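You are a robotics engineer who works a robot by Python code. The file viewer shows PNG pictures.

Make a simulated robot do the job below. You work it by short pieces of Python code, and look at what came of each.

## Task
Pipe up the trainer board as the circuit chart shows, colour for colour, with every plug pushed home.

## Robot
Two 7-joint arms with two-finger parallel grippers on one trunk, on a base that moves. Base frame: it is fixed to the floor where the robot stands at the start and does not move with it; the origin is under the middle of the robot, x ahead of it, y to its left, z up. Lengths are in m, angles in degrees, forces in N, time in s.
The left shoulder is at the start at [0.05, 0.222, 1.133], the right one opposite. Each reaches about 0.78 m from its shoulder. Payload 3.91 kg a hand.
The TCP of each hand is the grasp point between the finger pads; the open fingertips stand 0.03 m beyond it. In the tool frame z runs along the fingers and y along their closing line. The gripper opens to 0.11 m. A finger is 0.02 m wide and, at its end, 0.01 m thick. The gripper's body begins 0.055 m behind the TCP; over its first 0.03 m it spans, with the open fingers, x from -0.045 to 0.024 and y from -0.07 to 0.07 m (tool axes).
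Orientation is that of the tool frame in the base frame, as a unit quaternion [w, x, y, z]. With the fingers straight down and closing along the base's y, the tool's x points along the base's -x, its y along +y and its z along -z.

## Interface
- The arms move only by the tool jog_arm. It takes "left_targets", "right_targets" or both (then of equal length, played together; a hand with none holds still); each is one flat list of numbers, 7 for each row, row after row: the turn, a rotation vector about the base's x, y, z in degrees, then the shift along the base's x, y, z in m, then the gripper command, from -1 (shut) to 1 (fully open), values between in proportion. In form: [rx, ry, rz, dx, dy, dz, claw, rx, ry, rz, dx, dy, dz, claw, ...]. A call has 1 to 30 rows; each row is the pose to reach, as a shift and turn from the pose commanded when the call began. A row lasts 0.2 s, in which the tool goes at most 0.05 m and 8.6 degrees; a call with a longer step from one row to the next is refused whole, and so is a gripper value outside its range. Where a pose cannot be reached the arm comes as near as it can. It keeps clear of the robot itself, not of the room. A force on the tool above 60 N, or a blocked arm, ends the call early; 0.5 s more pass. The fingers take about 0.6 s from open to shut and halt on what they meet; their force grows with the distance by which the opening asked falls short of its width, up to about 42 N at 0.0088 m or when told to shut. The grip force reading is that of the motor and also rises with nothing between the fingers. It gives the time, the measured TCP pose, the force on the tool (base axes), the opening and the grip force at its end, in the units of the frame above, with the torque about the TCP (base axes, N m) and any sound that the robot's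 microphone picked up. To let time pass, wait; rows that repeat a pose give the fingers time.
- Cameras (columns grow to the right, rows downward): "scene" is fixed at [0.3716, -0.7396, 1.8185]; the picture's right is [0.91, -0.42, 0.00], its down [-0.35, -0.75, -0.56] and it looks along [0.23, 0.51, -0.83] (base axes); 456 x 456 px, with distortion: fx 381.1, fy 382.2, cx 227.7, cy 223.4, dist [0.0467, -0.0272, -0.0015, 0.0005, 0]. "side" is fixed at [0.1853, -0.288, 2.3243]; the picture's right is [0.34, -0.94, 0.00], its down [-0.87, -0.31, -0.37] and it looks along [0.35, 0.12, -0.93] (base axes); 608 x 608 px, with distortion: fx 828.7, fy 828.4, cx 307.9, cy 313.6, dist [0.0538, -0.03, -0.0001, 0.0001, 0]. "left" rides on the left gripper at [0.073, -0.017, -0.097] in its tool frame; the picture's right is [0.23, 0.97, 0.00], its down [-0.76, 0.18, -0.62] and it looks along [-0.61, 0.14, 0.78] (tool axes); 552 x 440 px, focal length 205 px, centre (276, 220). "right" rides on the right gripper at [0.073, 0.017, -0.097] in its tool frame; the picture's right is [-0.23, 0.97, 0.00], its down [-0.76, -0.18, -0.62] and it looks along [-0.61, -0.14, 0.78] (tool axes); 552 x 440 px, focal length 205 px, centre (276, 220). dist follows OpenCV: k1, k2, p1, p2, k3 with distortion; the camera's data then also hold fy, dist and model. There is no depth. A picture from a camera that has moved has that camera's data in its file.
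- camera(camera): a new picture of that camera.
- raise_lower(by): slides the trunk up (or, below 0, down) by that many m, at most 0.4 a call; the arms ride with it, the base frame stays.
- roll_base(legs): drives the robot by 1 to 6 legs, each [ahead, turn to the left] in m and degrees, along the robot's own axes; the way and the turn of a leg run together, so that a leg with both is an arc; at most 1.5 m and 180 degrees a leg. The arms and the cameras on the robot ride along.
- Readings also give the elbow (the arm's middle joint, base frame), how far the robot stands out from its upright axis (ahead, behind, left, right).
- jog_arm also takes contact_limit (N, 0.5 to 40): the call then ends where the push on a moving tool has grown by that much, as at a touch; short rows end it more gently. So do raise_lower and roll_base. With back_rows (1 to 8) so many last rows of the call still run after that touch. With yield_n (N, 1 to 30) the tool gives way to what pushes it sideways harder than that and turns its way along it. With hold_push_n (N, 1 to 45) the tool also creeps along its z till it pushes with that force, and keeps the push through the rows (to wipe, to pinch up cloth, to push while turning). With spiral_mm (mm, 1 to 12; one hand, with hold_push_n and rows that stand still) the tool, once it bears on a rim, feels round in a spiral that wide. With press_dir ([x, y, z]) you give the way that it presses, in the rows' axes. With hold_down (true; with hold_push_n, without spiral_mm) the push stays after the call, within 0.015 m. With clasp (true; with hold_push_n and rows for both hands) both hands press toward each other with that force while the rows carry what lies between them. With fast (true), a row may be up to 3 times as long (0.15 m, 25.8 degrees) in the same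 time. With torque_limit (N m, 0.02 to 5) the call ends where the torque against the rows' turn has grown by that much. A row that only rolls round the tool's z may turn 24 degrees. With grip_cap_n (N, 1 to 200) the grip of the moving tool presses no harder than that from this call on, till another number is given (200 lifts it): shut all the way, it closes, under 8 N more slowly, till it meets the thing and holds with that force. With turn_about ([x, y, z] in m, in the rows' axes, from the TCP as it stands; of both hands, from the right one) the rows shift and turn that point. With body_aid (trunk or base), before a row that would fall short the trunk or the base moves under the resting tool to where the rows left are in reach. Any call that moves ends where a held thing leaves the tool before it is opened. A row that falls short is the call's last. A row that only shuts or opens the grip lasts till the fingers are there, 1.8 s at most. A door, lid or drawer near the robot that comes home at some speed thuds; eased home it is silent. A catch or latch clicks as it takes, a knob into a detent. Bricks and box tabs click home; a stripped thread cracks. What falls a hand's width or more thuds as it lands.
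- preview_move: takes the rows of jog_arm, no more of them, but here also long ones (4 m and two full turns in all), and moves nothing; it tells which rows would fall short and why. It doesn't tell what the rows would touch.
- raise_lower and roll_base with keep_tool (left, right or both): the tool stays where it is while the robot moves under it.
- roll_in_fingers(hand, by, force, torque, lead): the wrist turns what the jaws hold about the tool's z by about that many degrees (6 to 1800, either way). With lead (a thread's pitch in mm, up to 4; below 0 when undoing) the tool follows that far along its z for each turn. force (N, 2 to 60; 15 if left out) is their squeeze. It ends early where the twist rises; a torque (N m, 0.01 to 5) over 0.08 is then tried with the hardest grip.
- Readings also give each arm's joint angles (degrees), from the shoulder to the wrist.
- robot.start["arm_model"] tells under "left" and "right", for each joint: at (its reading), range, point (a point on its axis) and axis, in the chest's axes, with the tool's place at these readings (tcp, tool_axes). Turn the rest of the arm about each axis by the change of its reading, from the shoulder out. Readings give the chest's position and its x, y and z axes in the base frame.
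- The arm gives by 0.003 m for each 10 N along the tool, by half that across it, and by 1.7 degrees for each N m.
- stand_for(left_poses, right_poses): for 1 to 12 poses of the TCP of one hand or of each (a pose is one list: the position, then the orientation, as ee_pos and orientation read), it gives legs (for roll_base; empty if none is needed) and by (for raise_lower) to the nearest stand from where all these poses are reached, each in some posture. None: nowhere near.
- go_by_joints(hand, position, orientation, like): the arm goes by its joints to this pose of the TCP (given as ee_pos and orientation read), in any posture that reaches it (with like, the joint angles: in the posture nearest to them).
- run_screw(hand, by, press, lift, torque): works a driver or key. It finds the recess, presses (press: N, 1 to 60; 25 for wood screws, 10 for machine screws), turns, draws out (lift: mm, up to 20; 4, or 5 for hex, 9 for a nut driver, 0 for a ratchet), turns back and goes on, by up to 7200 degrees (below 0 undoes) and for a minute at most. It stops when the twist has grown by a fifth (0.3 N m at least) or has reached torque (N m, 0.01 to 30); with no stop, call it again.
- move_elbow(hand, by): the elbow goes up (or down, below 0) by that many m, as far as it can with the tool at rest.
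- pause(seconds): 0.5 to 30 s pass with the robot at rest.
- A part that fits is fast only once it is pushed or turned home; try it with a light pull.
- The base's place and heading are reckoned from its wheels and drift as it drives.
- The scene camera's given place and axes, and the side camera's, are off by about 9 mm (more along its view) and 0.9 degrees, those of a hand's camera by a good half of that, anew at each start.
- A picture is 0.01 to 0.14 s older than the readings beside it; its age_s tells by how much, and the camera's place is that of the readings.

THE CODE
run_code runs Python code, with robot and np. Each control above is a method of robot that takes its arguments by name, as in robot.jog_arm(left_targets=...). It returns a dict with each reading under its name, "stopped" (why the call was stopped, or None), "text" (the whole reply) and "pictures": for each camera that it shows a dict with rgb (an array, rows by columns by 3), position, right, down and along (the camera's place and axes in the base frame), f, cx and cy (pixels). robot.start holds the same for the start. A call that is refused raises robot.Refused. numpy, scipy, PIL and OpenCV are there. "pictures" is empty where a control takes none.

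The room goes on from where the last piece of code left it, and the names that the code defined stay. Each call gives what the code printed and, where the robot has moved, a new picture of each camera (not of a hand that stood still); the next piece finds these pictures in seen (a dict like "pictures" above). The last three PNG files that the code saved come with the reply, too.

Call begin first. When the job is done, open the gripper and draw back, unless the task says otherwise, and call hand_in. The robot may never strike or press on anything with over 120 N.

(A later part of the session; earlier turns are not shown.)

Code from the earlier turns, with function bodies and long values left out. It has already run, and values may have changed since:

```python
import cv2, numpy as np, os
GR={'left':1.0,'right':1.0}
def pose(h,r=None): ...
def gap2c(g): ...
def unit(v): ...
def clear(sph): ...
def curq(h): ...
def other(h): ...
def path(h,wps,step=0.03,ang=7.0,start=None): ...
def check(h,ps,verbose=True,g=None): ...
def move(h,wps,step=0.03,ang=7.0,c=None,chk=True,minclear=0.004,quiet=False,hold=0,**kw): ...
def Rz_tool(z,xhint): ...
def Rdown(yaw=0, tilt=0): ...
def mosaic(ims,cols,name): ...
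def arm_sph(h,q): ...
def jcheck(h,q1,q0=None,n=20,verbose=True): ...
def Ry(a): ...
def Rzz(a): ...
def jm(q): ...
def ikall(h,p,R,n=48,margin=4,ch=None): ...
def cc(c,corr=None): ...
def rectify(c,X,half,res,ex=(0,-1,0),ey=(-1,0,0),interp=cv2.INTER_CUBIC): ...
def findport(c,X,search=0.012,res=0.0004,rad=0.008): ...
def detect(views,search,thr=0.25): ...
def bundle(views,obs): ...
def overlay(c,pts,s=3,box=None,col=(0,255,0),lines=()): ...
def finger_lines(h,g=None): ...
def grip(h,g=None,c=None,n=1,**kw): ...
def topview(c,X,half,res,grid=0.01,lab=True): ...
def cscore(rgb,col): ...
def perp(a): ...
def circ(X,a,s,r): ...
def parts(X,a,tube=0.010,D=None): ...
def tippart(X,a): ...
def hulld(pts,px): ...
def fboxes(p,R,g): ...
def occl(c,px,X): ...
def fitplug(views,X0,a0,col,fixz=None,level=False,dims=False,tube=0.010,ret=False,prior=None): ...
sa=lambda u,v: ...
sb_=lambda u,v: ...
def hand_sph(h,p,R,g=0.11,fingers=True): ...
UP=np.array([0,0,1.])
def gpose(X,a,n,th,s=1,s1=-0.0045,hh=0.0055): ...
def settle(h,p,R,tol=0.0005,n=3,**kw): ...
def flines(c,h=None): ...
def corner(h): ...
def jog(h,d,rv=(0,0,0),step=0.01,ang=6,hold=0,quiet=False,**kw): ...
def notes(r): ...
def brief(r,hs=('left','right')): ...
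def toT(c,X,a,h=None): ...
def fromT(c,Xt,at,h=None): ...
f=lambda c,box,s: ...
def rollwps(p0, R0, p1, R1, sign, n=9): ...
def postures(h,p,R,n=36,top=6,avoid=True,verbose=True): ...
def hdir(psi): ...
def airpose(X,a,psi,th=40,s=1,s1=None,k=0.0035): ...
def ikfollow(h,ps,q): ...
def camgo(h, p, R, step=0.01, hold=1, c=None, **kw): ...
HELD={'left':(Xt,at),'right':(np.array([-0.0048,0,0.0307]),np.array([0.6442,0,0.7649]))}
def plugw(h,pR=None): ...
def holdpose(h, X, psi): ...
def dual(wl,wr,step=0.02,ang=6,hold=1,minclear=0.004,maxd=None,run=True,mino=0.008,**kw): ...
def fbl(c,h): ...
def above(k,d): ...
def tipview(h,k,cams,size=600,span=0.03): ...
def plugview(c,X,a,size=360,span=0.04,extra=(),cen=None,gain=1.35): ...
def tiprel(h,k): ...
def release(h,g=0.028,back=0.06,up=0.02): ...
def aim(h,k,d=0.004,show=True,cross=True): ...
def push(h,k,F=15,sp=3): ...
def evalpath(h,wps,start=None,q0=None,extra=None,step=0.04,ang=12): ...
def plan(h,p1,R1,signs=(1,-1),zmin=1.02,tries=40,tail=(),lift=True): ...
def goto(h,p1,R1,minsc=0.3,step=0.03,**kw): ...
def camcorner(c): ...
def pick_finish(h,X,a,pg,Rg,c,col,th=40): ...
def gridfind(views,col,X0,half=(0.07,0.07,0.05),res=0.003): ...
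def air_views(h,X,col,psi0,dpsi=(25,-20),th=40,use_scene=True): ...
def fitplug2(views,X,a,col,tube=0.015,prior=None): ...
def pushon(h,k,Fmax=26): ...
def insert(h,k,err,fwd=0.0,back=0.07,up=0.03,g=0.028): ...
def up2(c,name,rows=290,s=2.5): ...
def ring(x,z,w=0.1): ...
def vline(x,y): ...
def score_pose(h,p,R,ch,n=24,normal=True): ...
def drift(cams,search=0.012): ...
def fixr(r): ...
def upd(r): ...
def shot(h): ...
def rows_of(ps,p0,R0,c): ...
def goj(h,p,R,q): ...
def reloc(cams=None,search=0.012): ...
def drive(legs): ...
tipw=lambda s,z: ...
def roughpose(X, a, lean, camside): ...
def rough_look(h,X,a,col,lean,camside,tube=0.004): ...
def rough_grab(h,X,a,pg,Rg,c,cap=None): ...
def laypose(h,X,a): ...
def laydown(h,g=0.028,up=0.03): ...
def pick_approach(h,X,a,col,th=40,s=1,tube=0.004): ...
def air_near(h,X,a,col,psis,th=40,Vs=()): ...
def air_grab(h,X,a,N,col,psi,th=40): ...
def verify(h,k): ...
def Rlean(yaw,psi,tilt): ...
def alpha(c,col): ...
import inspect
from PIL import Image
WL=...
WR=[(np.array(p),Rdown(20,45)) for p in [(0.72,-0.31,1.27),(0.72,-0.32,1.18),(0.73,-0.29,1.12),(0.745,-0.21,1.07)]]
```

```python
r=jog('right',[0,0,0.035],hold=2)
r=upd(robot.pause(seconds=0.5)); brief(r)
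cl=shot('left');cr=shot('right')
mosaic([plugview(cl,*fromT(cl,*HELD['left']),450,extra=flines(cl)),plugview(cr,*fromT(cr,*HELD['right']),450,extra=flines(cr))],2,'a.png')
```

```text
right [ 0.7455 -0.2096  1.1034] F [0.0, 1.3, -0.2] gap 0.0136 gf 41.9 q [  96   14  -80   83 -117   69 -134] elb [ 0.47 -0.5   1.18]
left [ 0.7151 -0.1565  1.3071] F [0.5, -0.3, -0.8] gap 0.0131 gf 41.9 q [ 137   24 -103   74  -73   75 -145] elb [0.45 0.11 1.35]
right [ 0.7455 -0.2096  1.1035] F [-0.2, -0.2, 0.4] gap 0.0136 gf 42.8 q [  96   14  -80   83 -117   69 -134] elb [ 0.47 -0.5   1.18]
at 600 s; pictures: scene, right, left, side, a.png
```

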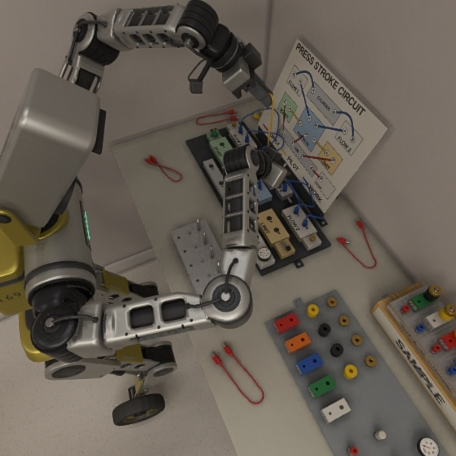

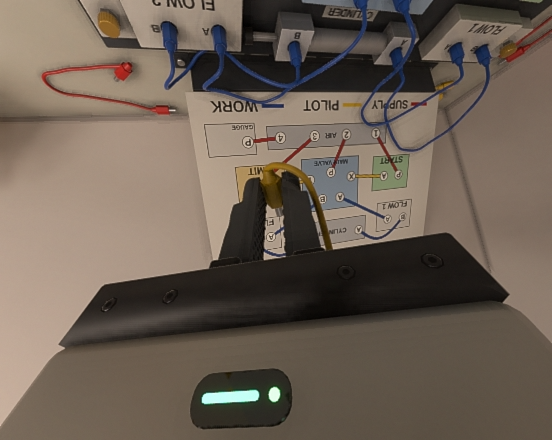

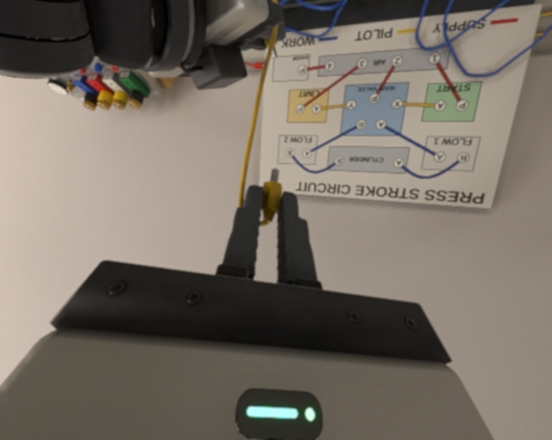

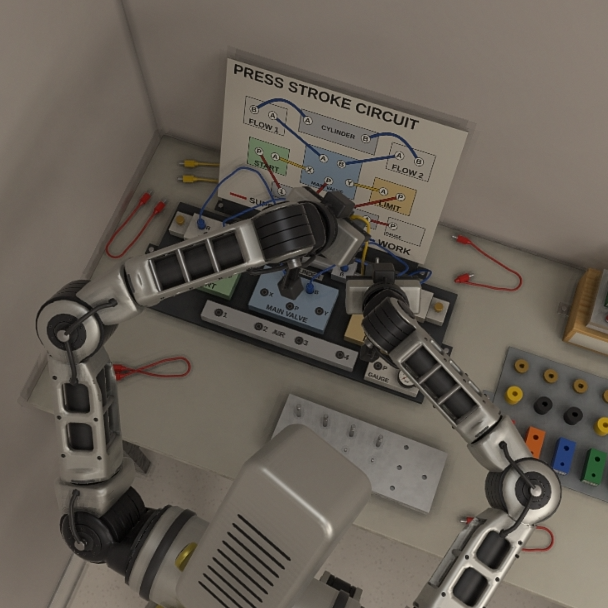

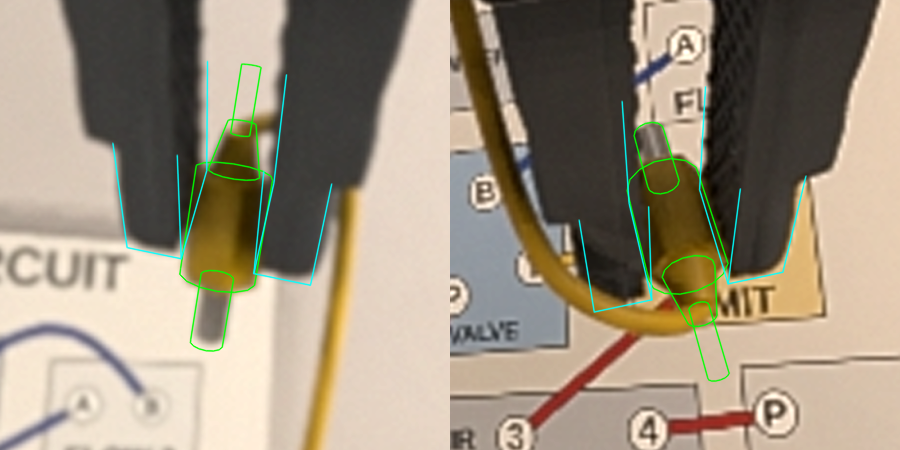

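```python
jog('right',[0,0,0.012],hold=1,quiet=True)
grip('right',0.035); HELD['right']=None
r=jog('right',[-0.09,-0.03,0.01],hold=1)
r=upd(robot.pause(seconds=2.0)); brief(r)
print(plugw('left'))
```

```text
right [ 0.6555 -0.2407  1.1259] F [-0.4, 0.3, -0.9] gap 0.0351 gf 0.1 q [  98   26  -77  108 -115   78 -123] elb [ 0.45 -0.55  1.19]
left [ 0.715  -0.1565  1.3071] F [-0.2, 0.6, -0.3] gap 0.0131 gf 41.9 q [ 138   24 -105   74  -72   75 -145] elb [0.44 0.11 1.35]
right [ 0.6556 -0.2404  1.1256] F [0.2, 0.5, -0.7] gap 0.0351 gf 0.0 q [  98   26  -77  108 -115   78 -123] elb [ 0.45 -0.55  1.19]
(array([ 0.7285, -0.162 ,  1.2846]), array([ 0.003 , -0.0058, -1.    ]))
at 606 s; pictures: scene, right, side
```

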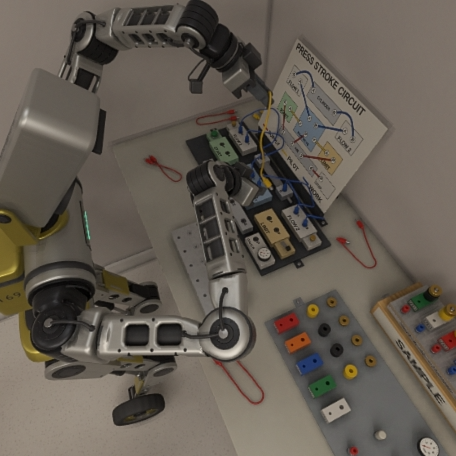

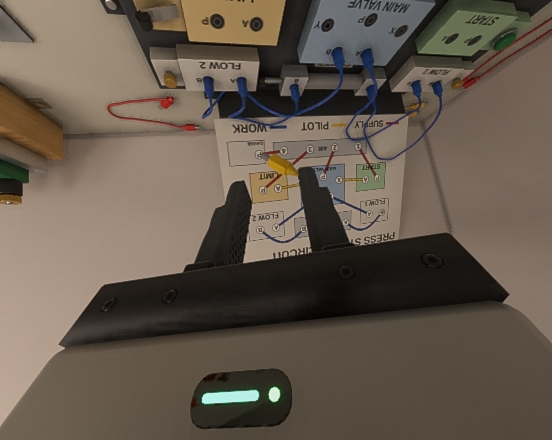

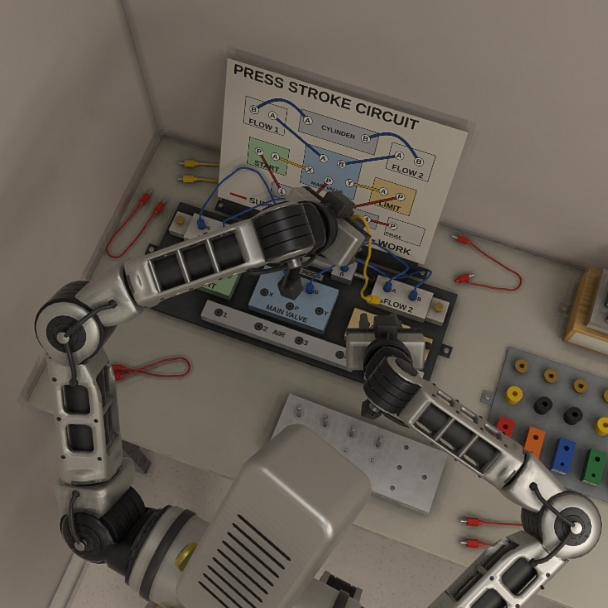

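```python
r=upd(robot.pause(seconds=1.5))
c1=shot('scene');c2=shot('side');cr=shot('right')
def cr_(c,box,s): 
    im=Image.fromarray(c['rgb']).crop(box); return np.array(im.resize((int(im.width*s),int(im.height*s)),Image.LANCZOS))
mosaic([cr_(c1,(210,70,330,210),4.5),cr_(c2,(310,190,430,330),4.5)],2,'a.png')
Image.fromarray(cr_(cr,(220,120,360,240),6)).save('b.png')
```

```text
at 608 s; pictures: scene, side, a.png, b.png
```

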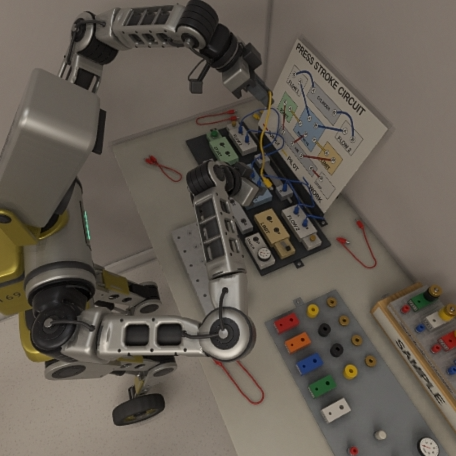

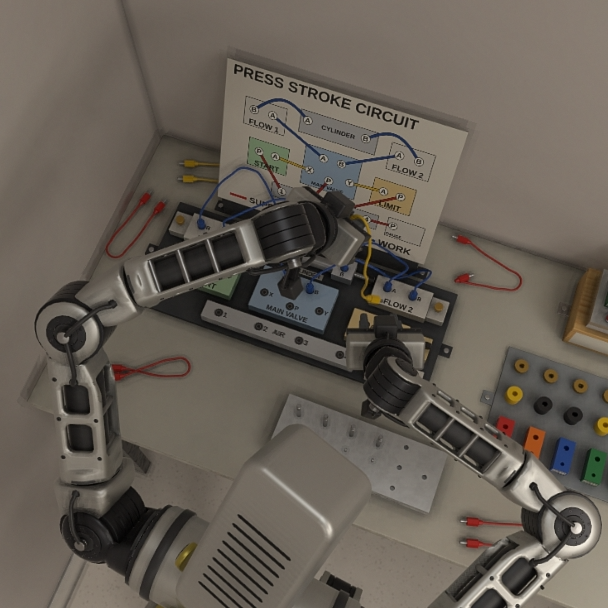

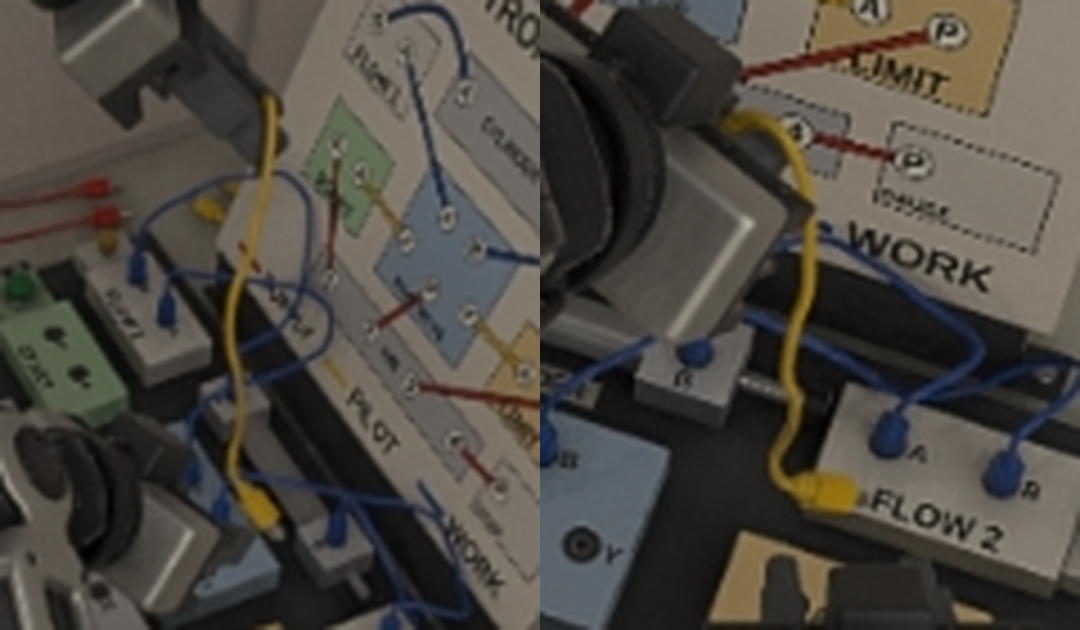

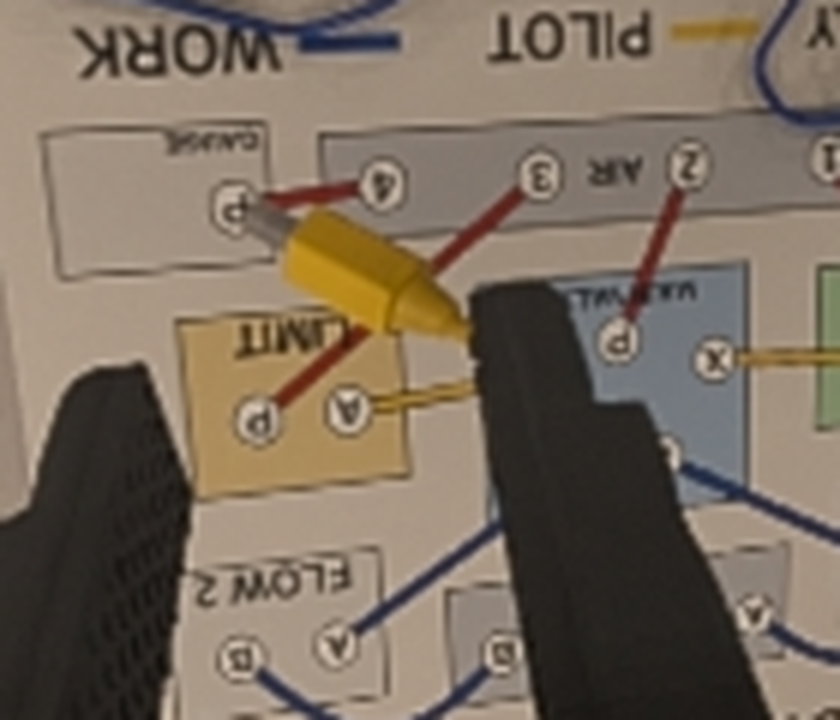

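```python
X,sc=gridfind([cr,c1,c2],'y',np.array([0.74,-0.22,1.06])); print(X,sc)
a0=unit(np.array([0.1,-0.8,-0.55]))
X,a,rms=fitplug([cr,c1,c2],X,a0,'y',tube=0.005); print(X,a,rms)
mosaic([plugview(c,X,a,400,0.06) for c in [cr,c1,c2]],3,'a.png')
```

```text
[ 0.718 -0.215  1.076] 0.8348581704256142
[ 0.7188 -0.2139  1.0741] [ 0.2412 -0.7515 -0.6141] 0.18511925422252873
at 608 s; pictures: a.png
```

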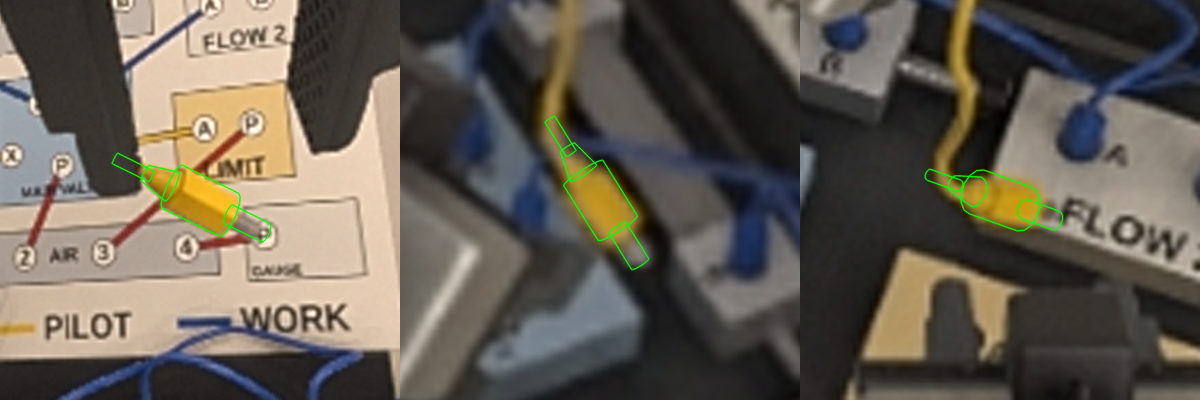

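```python
X0_,a0_=X.copy(),a.copy()
for psi in (-10,5,20,35,50):
    pg,Rg=airpose(X,a,psi,40)
    print(psi,Rg[:,2],Rg.T@UP,evalpath('right',[(pg-0.05*Rg[:,2]-0.02*hdir(psi),Rg),(pg,Rg)]))
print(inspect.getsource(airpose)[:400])
```

```text
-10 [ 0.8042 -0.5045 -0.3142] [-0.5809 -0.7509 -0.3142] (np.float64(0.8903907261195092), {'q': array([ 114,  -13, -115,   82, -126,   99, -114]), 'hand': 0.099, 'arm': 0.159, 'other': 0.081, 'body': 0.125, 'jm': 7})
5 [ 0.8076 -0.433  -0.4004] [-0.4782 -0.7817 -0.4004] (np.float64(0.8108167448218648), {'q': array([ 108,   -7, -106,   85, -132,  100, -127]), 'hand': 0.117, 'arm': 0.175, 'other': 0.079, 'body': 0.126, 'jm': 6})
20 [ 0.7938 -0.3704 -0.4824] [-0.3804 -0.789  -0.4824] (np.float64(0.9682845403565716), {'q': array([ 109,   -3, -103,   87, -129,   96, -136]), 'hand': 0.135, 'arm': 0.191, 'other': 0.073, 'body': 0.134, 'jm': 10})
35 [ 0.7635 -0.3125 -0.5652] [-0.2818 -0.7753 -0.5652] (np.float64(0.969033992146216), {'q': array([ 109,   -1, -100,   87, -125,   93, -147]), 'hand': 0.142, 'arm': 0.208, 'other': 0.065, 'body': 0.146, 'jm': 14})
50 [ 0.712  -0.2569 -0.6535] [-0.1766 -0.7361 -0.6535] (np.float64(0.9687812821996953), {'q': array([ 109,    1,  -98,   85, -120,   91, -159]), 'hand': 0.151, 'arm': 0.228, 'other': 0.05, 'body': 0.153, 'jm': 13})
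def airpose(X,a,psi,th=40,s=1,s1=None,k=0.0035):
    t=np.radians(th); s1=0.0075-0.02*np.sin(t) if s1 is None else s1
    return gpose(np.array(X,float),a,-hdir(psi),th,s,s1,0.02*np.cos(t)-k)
at 608 s; pictures: none, as the robot has not moved
```

```python
def hperp(a,psi): 
    h_=hdir(psi); return unit(h_-a*(a@h_))
def air_near2(h,X,a,col,psis,th=40,back=0.04,tube=0.006):
    N=[]
    for psi in psis:
        p,R=airpose(X,a,psi,th); move(h,[(p-back*hperp(a,psi),R)],hold=2,step=0.02,quiet=True); N.append(shot(h))
    X,a,rms=fitplug(N,X,a,col,tube=tube); print(X,a,rms)
    a1=a.copy(); X,a,rms=fitplug2(N,X,a,col,tube=tube,prior=lambda X_,a_:(a_-a1)*3); print(X,a,rms)
    mosaic([plugview(c,X,a,400) for c in N],len(N),'a.png'); return X,a,N
GR['right']=gap2c(0.045)
p,R=airpose(X,a,45,40); move('right',[(p-0.07*hperp(a,45),R)],step=0.02,quiet=True)
X,a,N=air_near2('right',X,a,'y',(45,0))
```

```text
[ 0.7185 -0.2138  1.0726] [ 0.5054 -0.5793 -0.6395] 0.15341015688575504
[ 0.7174 -0.2138  1.0728] [ 0.4604 -0.598  -0.6561] 0.13007073462665011
at 612 s; pictures: scene, right, side, a.png
```

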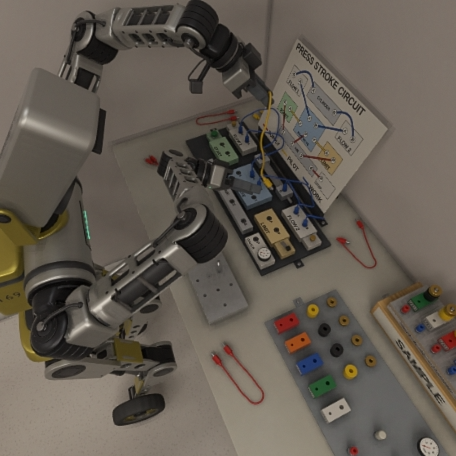

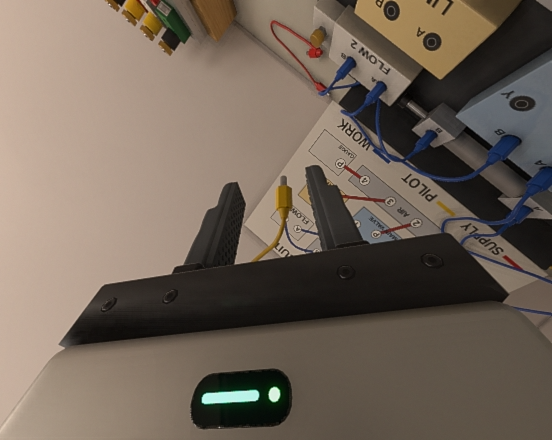

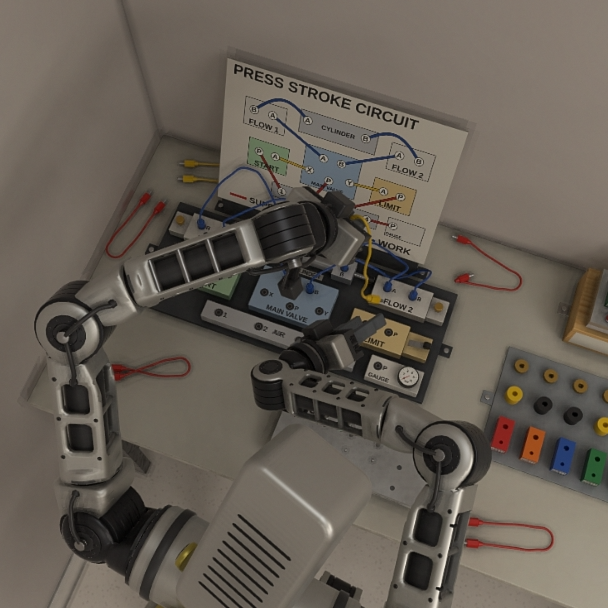

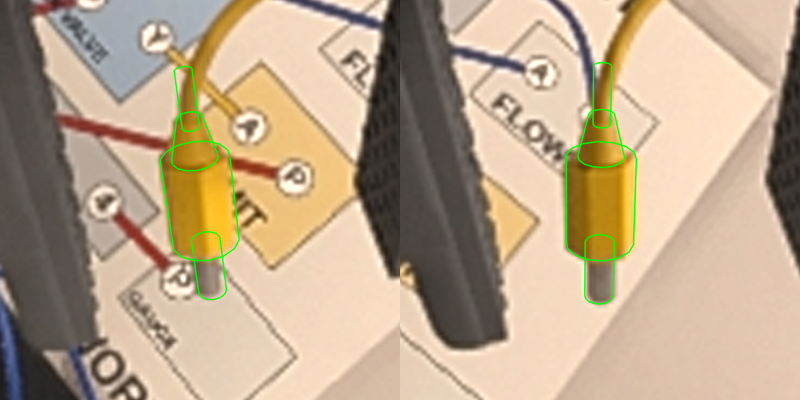

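```python
N_=N+[cr]
Xa,aa,rms=fitplug2(N_,X,a,'y',tube=0.003); print(Xa,aa,rms)
Xb,ab,rms=fitplug2([c1,c2],X,a,'y',tube=0.003); print(Xb,ab,rms)
Xc,ac,rms=fitplug2(N_+[c1,c2],X,a,'y',tube=0.003); print(Xc,ac,rms)
mosaic([plugview(c,Xc,ac,400) for c in N_]+[plugview(c,Xb,ac,400,0.06) for c in [c1,c2]],3,'a.png')
```

```text
[ 0.7189 -0.2137  1.0731] [ 0.4103 -0.6201 -0.6686] 0.1595106797842243
[ 0.7191 -0.2149  1.0734] [ 0.3988 -0.6266 -0.6696] 0.13392975760851544
[ 0.719  -0.2138  1.073 ] [ 0.4096 -0.6205 -0.6687] 0.15873872731634975
at 612 s; pictures: a.png
```

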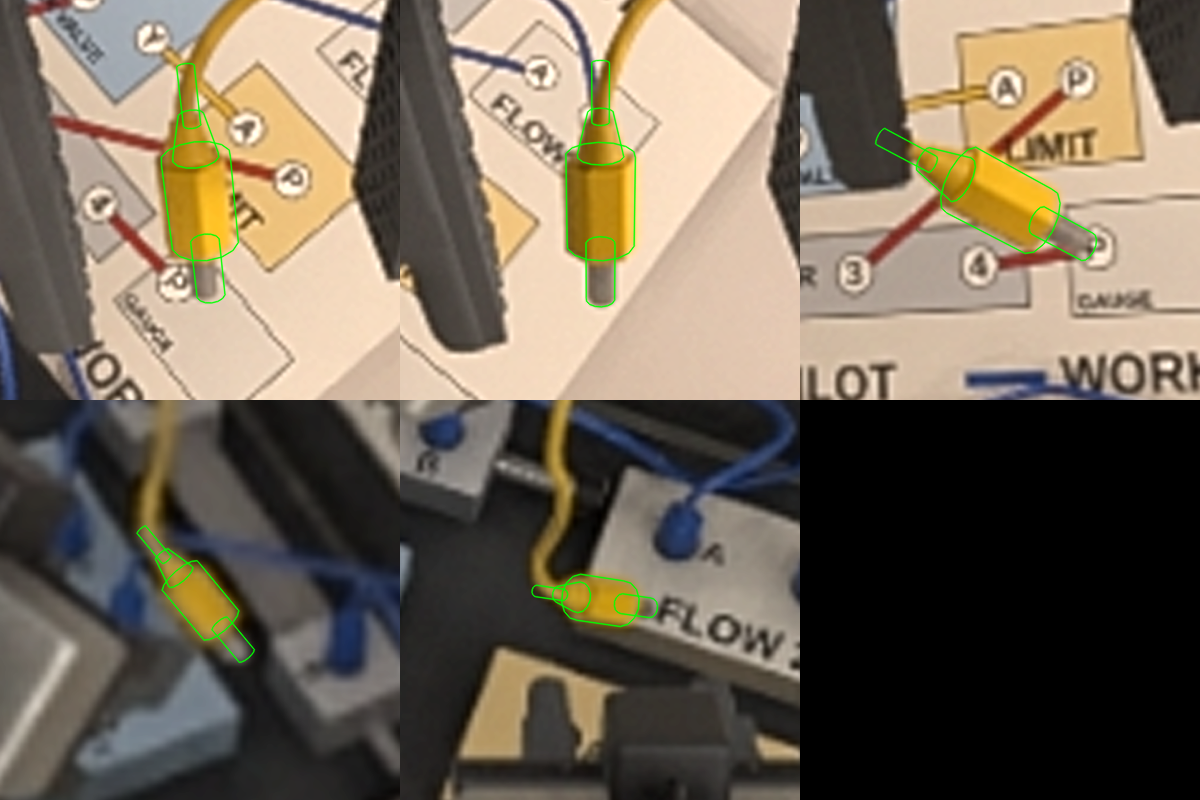

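```python
def air_grab(h,X,a,N,col,psi,th=40):
    pg,Rg=airpose(X,a,psi,th); move(h,[(pg-0.03*hperp(a,psi),Rg)],step=0.02,quiet=True); camgo(h,pg,Rg)
    c=shot(h); Xn,an,rms=fitplug2([c]+N,X,a,col,tube=0.005,prior=lambda X_,a_:(a_-a)*15); print('off',(c['tcp'][0]-pg)*1000,Xn,an,rms)
    ry=unit(Xn-c['position']); pr=lambda X_,a_:np.array([(X_-Xn)@ry*3000,(a_-an)@ry*200])
    Xs,as_,rms=fitplug2([c],Xn,an,col,tube=0.005,prior=pr)
    Xt,at=toT(c,Xs,as_); s2=(np.array([0.01,0,0.03])-Xt)@at; print('held',Xt,at,round(rms,3),'corner s %.4f'%s2); im0=plugview(c,Xs,as_,400,extra=flines(c))
    if abs(Xt[1])>0.004 or np.linalg.norm(Xs-X)>0.005 or rms>0.3: mosaic([im0],1,'a.png'); raise RuntimeError('plug not where expected')
    if s2>0.0083:
        jog(h,-(s2-0.0072)*as_,hold=1,quiet=True); c=shot(h)
        Xs,as_,rms=fitplug2([c],Xs,as_,col,tube=0.005,prior=pr); Xt,at=toT(c,Xs,as_); print('held',Xt,at,'corner s %.4f'%((np.array([0.01,0,0.03])-Xt)@at))
    grip(h,0.02); r=grip(h,c=-1); notes(r); brief(r,[h])
    Xt[1]=0; at[1]=0; HELD[h]=(Xt,unit(at)); c1=shot(h)
    mosaic([im0,plugview(c1,*fromT(c1,*HELD[h]),400,extra=flines(c1))],2,'b.png')
X,a=Xc,ac
air_grab('right',X,a,N_,'y',15)
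```

```text
off [ 1.3322  0.5    -0.8076] [ 0.72   -0.2137  1.0722] [ 0.4339 -0.621  -0.6527] 0.19976709382632074
held [0.0033 0.0004 0.0266] [ 0.6208 -0.0075  0.7839] 0.167 corner s 0.0069
right [ 0.6978 -0.2053  1.0845] F [0.5, -0.1, 0.9] gap 0.0133 gf 41.7 q [ 114    1 -110   97 -133   85 -122] elb [ 0.47 -0.43  1.26]
at 616 s; pictures: scene, right, side, b.png
```

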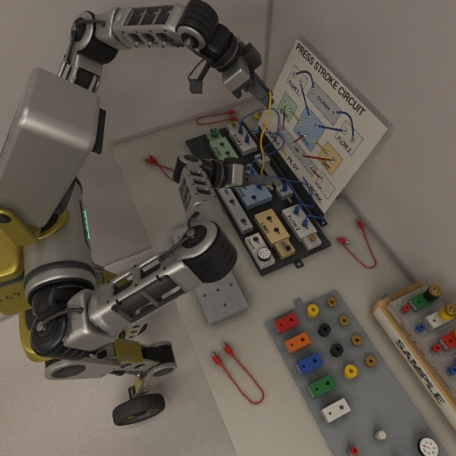

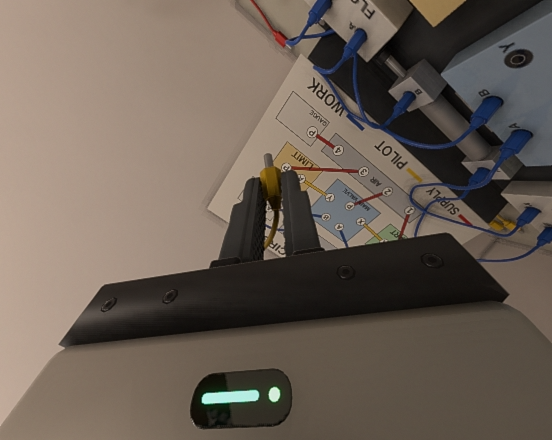

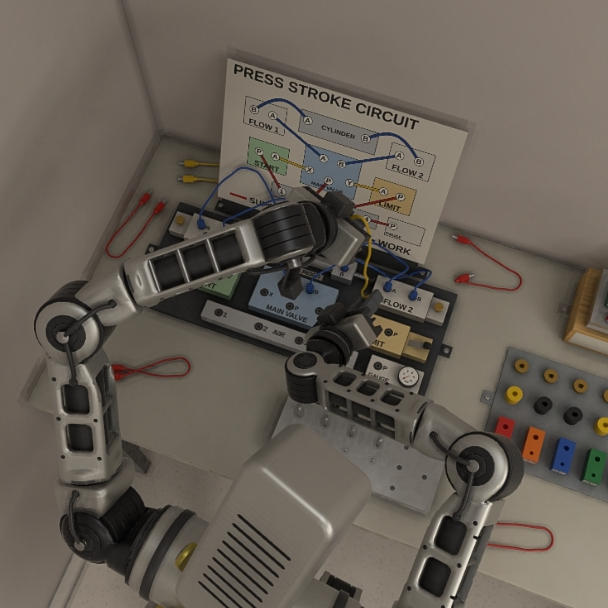

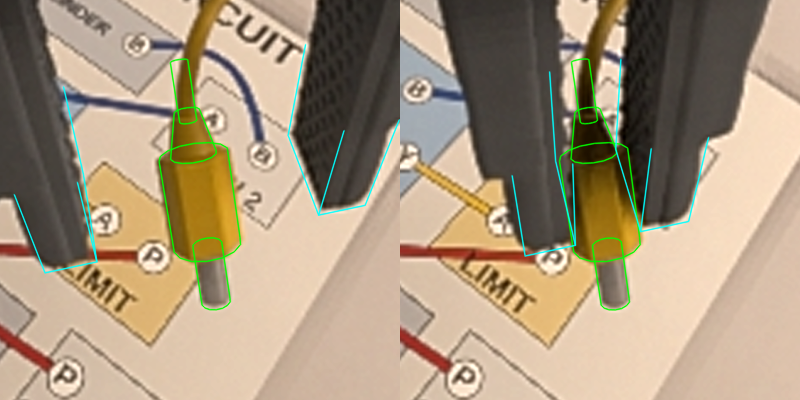

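```python
HP=lambda h,X,psi:holdpose(h,np.array(X,float),psi)
WL=[HP('left',(0.735,-0.13,1.24),-22),HP('left',(0.73,-0.09,1.15),-22),HP('left',(0.715,-0.06,1.04),-22),HP('left',(0.71,-0.04,1.0),-22)]
WR=[HP('right',(0.72,-0.24,1.075),15),HP('right',(0.72,-0.26,1.06),15),HP('right',(0.715,-0.24,1.0),12),HP('right',(0.725,-0.21,0.95),10)]
print(dual(WL,WR,run=False))
r=dual(WL,WR,step=0.02,maxd=0.222)
```

```text
dual ikerr 0.0001 hand 0.054 right pegs arm 0.006 left lwall between 0.054 dist [0.216 0.178] [ 123   56 -125  117 -110   48 -125] [  94   13  -99   90 -122   65 -109]
(0.00011028040376576268, (0.054402807824432006, 'right pegs'), (0.0060047925110248285, 'left lwall'), 0.05361116967444671)
dual ikerr 0.0001 hand 0.054 right pegs arm 0.006 left lwall between 0.054 dist [0.216 0.178] [ 123   56 -125  117 -110   48 -125] [  94   13  -99   90 -122   65 -109]
Traceback (most recent call last):
  File "code115", line 5, in <module>
    r=dual(WL,WR,step=0.02,maxd=0.222)
  File "code36", line 27, in dual
    if we>0.003 or wh[0]<minclear or wa[0]<0.015 or wo<mino or (maxd and D and max(D)>maxd): raise RuntimeError('dual check failed')
                                                                                             ^^^^^^^^^^^^^^^^^^^^^^^^^^^^^^^^^^^^^^^
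RuntimeError: dual check failed
at 616 s; pictures: none, as the robot has not moved
```

```python
for psl in (-22,-30):
  WL=[HP('left',(0.735,-0.14,1.24),psl),HP('left',(0.735,-0.11,1.15),psl),HP('left',(0.73,-0.11,1.04),psl),HP('left',(0.725,-0.1175,0.95),psl),HP('left',above('MY',0.01),psl)]
  WR=[HP('right',(0.72,-0.24,1.075),15),HP('right',(0.72,-0.28,1.07),15),HP('right',(0.72,-0.29,1.03),15),HP('right',(0.725,-0.29,0.99),15),HP('right',(0.725,-0.29,0.98),15)]
  dual(WL,WR,run=False)
```

```text
dual ikerr 0.0001 hand 0.027 left board arm 0.065 left lwall between 0.058 dist [0.216 0.184] [ 108   37 -126  105 -125   42 -106] [  96   29  -97   98 -116   61 -124]
dual ikerr 0.0001 hand 0.027 left board arm 0.051 left lwall between 0.066 dist [0.216 0.184] [ 106   41 -123  104 -120   37 -120] [  96   29  -97   98 -116   61 -124]
at 616 s; pictures: none, as the robot has not moved
```

```python
psl=-22
WL=[HP('left',(0.735,-0.14,1.24),psl),HP('left',(0.735,-0.11,1.15),psl),HP('left',(0.73,-0.11,1.04),psl),HP('left',(0.725,-0.1175,0.95),psl)]
r=dual(WL,WR[:4],step=0.02,maxd=0.222)
reloc()
```

```text
dual ikerr 0.0001 hand 0.059 left board arm 0.065 left lwall between 0.058 dist [0.216 0.177] [ 113   39 -125  110 -121   45 -107] [  97   29  -96   98 -115   62 -124]
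left [ 0.7127 -0.113   0.9732] F [-0.5, 0.2, -0.6] gap 0.0131 gf 42.2 q [ 113   39 -124  110 -121   45 -107] elb [0.49 0.17 1.23]
right [ 0.7106 -0.295   1.0142] F [0.8, 0.0, 0.4] gap 0.0133 gf 42.1 q [  97   29  -96   98 -115   62 -124] elb [ 0.45 -0.57  1.17]
drift n 11 shift mm [ 1.3626 -2.9733] turn -0.22 res [0.3 0.2 0.3 0.5 0.1 0.1 0.5 2.3 1.9 1.3 1. ]
at 622 s; pictures: scene, right, left, side
```

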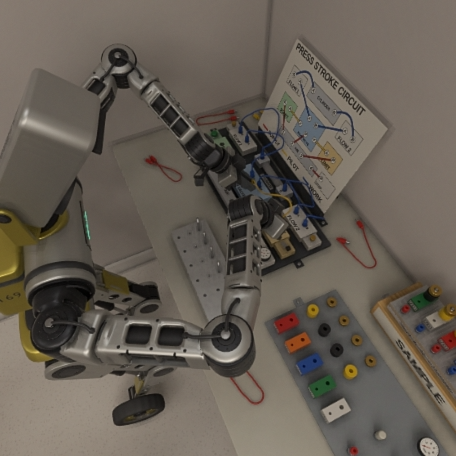

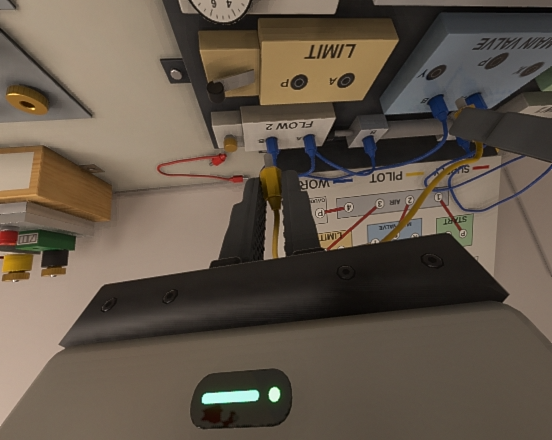

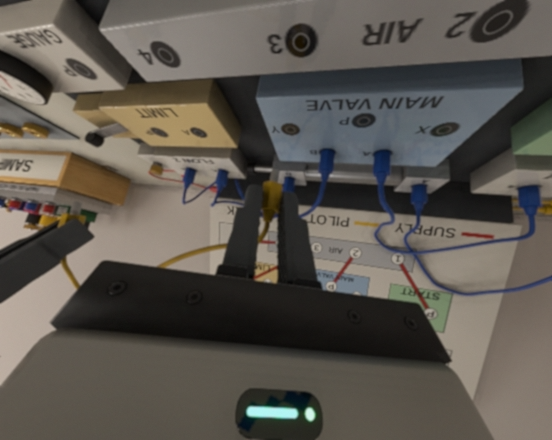

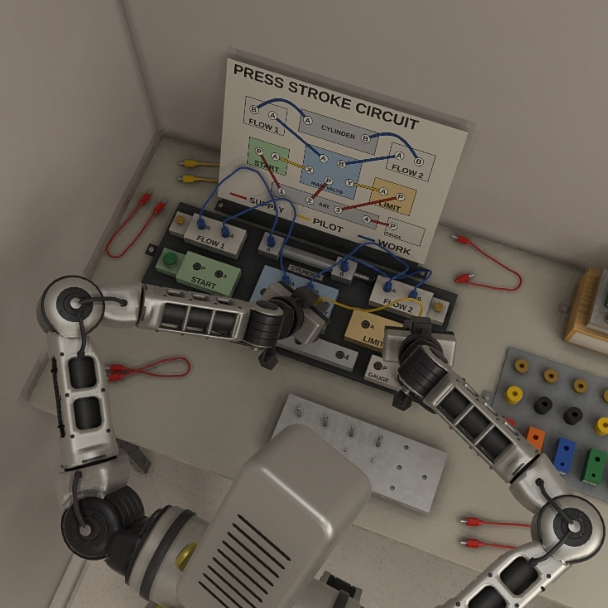

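```python
r=dual([HP('left',above('MY',0.01),psl)],[HP('right',(0.725,-0.285,0.975),15)],step=0.015)
err=aim('left','MY')
```

```text
dual ikerr 0.0001 hand 0.027 left board arm 0.080 left lwall between 0.063 dist [0.178 0.178] [ 108   38 -125  106 -125   43 -106] [  96   27  -97   97 -117   61 -123]
left [ 0.7256 -0.1126  0.9407] F [0.2, -0.7, 0.1] gap 0.0131 gf 42.0 q [ 108   38 -125  106 -125   43 -106] elb [0.5  0.17 1.21]
right [ 0.7109 -0.2876  0.9976] F [0.5, 1.2, -0.6] gap 0.0133 gf 42.0 q [  96   28  -97   98 -117   61 -123] elb [ 0.45 -0.56  1.17]
port seen off [ 0.036  -0.3715  0.    ] 0.55
shift [ 0.5902 -2.0418 -5.0785] axis [-0.0043  0.0063 -1.    ]
at 623 s; pictures: scene, right, left, side, a.png
```

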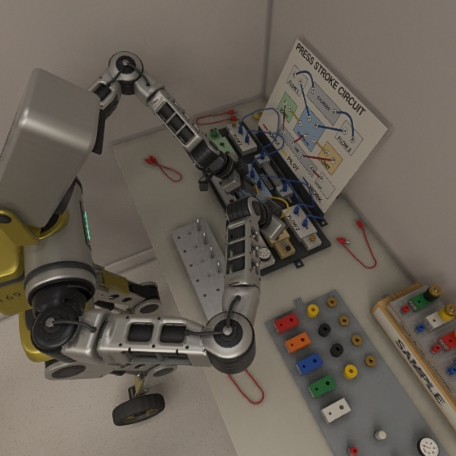

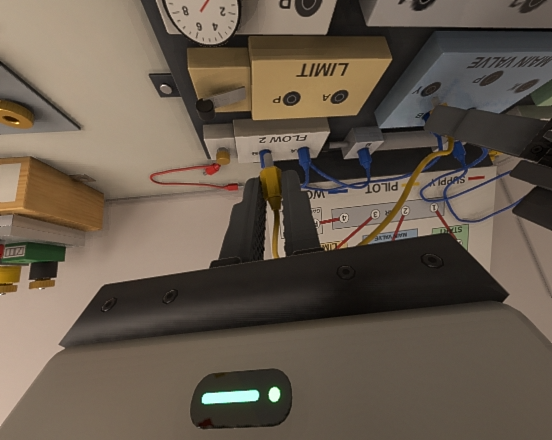

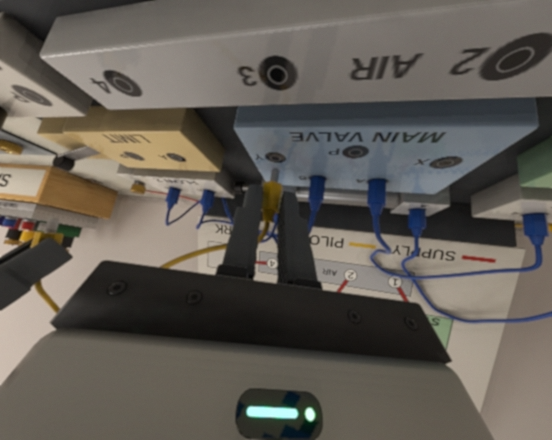

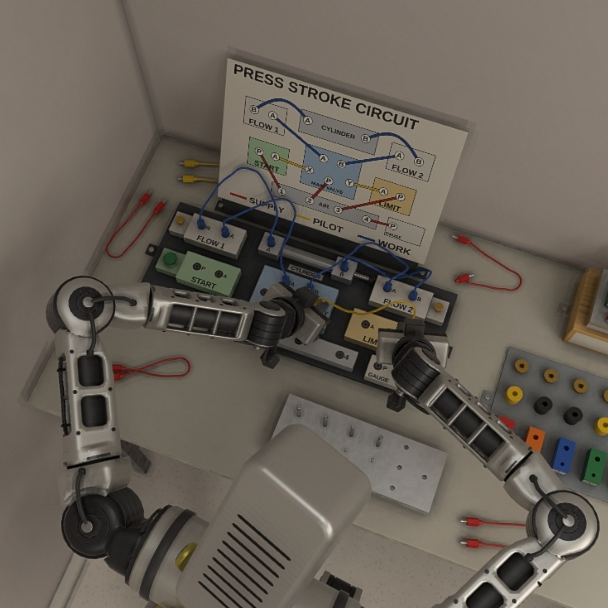

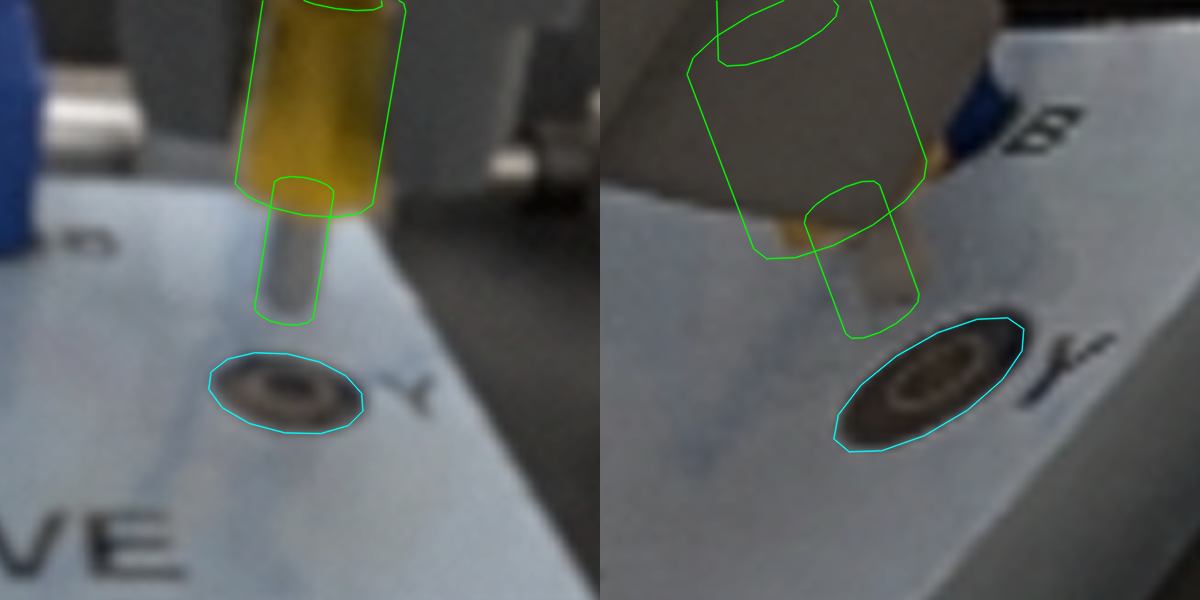

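```python
insert('left','MY',err,fwd=-0.001)
```

```text
start [ 0.6287 -1.3909  3.4279]
NOTE ['the left tool went since the first touch: [-0.0011, 0.0005, -0.0084]', 'heard: snap', 'stopped in row 10 (left hand): it sank and bears again, or is held from two sides; the commanded pose is now the measured one']
after push [ -1.4318  -0.7246 -11.3835] [-1.8, 1.3, 2.8] 0.013
verify MY: depth -11.4, pushed -11.5 at 16.1 N, pulled -11.5 at -2.5 N
at 636 s; pictures: scene, left, side
```

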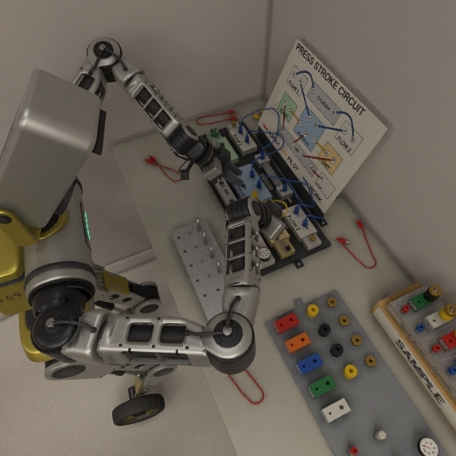

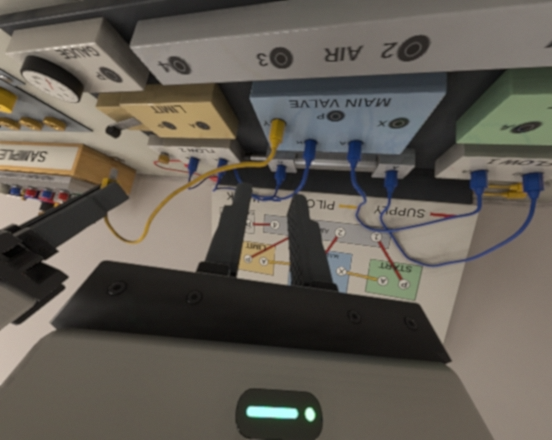

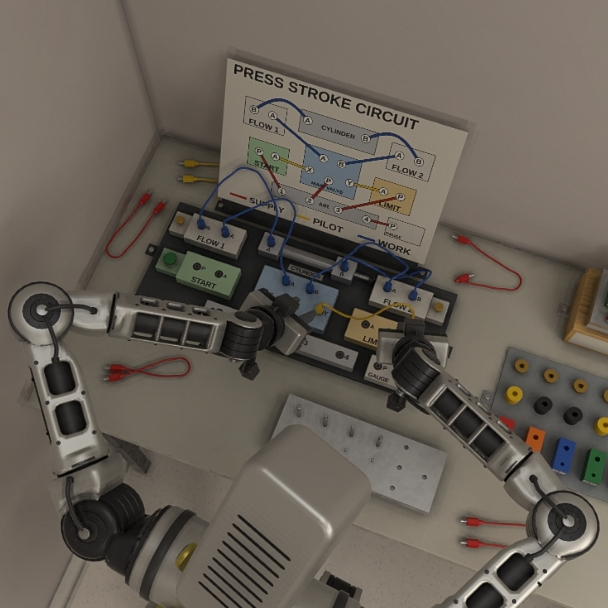

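```python
print(clear(arm_sph('left',curq('left'))))
pl,Rl=pose('left')
for cand in [(0.68,-0.06,1.07),(0.69,-0.05,1.1),(0.66,-0.04,1.1),(0.70,-0.03,1.12)]:
    print(cand,evalpath('left',[(pl+[0.005,0,0.05],Rl),(np.array(cand),Rdown(-10,30))]))
```

```text
(0.04575392002160543, 'lwall')
(0.68, -0.06, 1.07) (np.float64(0.9840554843953904), {'q': array([ 130,   45, -121,  112,  -92,   64, -117]), 'hand': 0.112, 'arm': 0.044, 'other': 0.073, 'body': 0.199, 'jm': 25})
(0.69, -0.05, 1.1) (np.float64(0.9800152601774235), {'q': array([ 132,   46, -120,  108,  -87,   66, -123]), 'hand': 0.112, 'arm': 0.043, 'other': 0.073, 'body': 0.199, 'jm': 25})
(0.66, -0.04, 1.1) (np.float64(0.5902246369821523), {'q': array([ 135,   50, -120,  115,  -88,   68, -121]), 'hand': 0.112, 'arm': 0.026, 'other': 0.073, 'body': 0.198, 'jm': 25})
(0.7, -0.03, 1.12) (np.float64(0.9239650604615729), {'q': array([ 134,   47, -119,  105,  -84,   68, -129]), 'hand': 0.112, 'arm': 0.036, 'other': 0.073, 'body': 0.199, 'jm': 25})
at 636 s; pictures: none, as the robot has not moved
```

```python
move('left',[(pl+[0.005,0,0.05],Rl),(np.array((0.68,-0.06,1.07)),Rdown(-10,30))],step=0.03,quiet=True)
move('right',[HP('right',(0.725,-0.215,0.95),10),HP('right',above('LA',0.01),10)],step=0.015,hold=1)
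err=aim('right','LA')
```

```text
check right ikerr 0.0000 hand 0.027 board arm 0.115 pegs other 0.050 q [  90.   11.  -99.   84. -125.   62. -112.]
right [ 0.7305 -0.2095  0.9403] F [-0.4, -1.3, -0.5] gap 0.0133 gf 42.5 q [  89   10 -100   83 -125   62 -112] elb [ 0.48 -0.48  1.14]
port seen off [-1.1785 -0.7297  0.    ] 0.99
shift [ 1.5334 -1.5751 -4.4158] axis [-0.0019  0.0007 -1.    ]
at 639 s; pictures: scene, right, left, side, a.png
```

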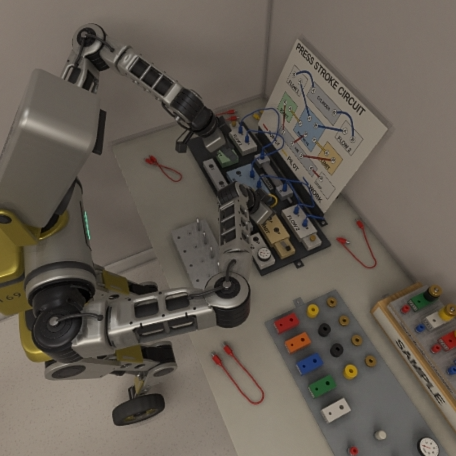

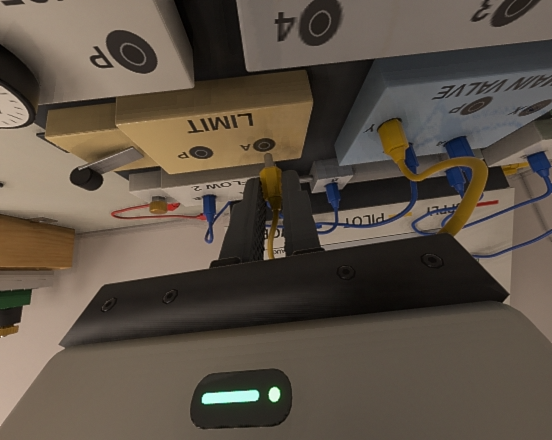

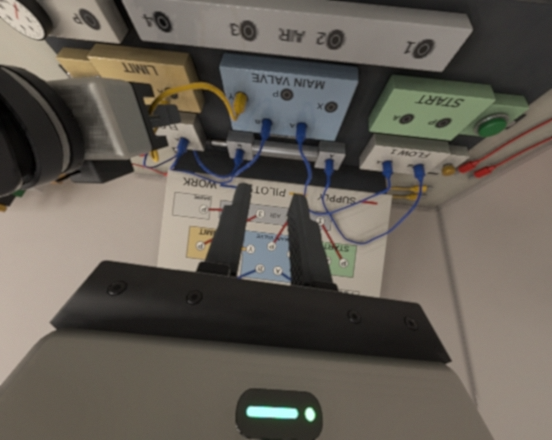

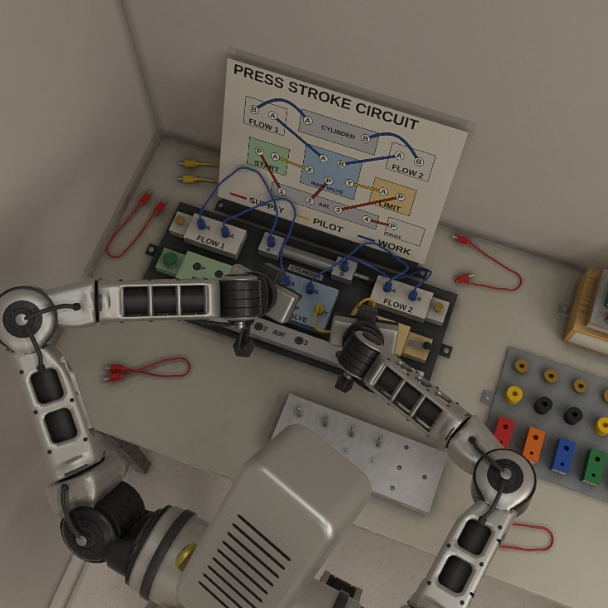

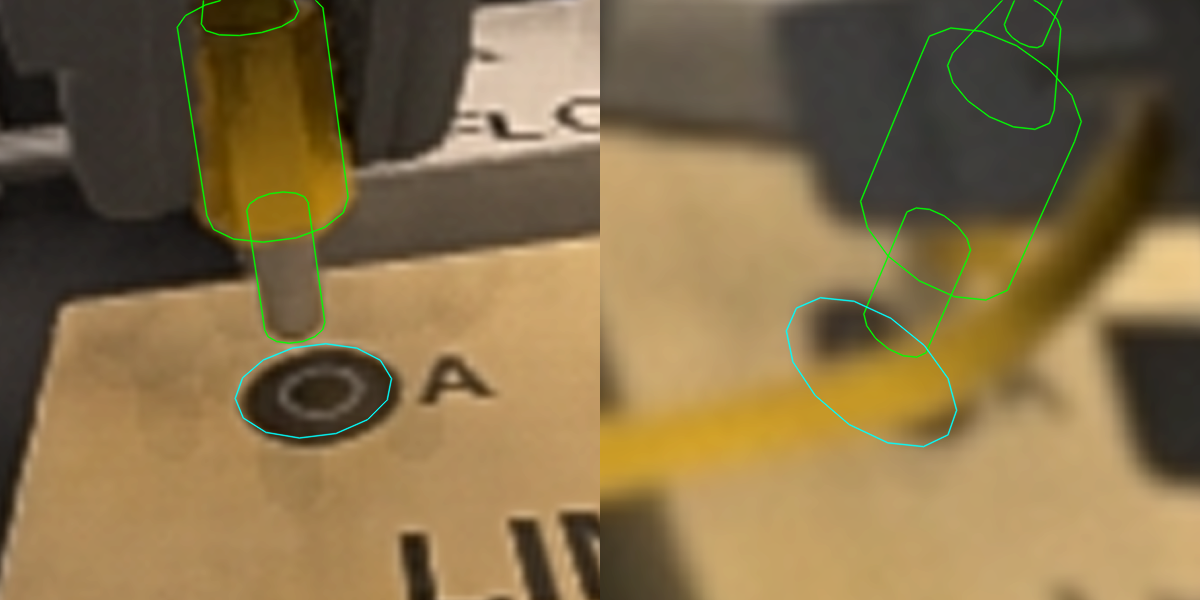

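```python
insert('right','LA',err,fwd=0.0)
```

```text
start [ 0.8093 -0.5468  3.6473]
NOTE ['the right tool went since the first touch: [-0.0014, -0.0001, -0.0067]', 'heard: snap', 'stopped in row 10 (right hand): it sank and bears again, or is held from two sides; the commanded pose is now the measured one']
after push [  0.8682  -0.3863 -12.2933] [-1.9, 0.3, 0.7] 0.0133
verify LA: depth -12.3, pushed -12.4 at 16.1 N, pulled -12.4 at -4.3 N
at 654 s; pictures: scene, right, side
```

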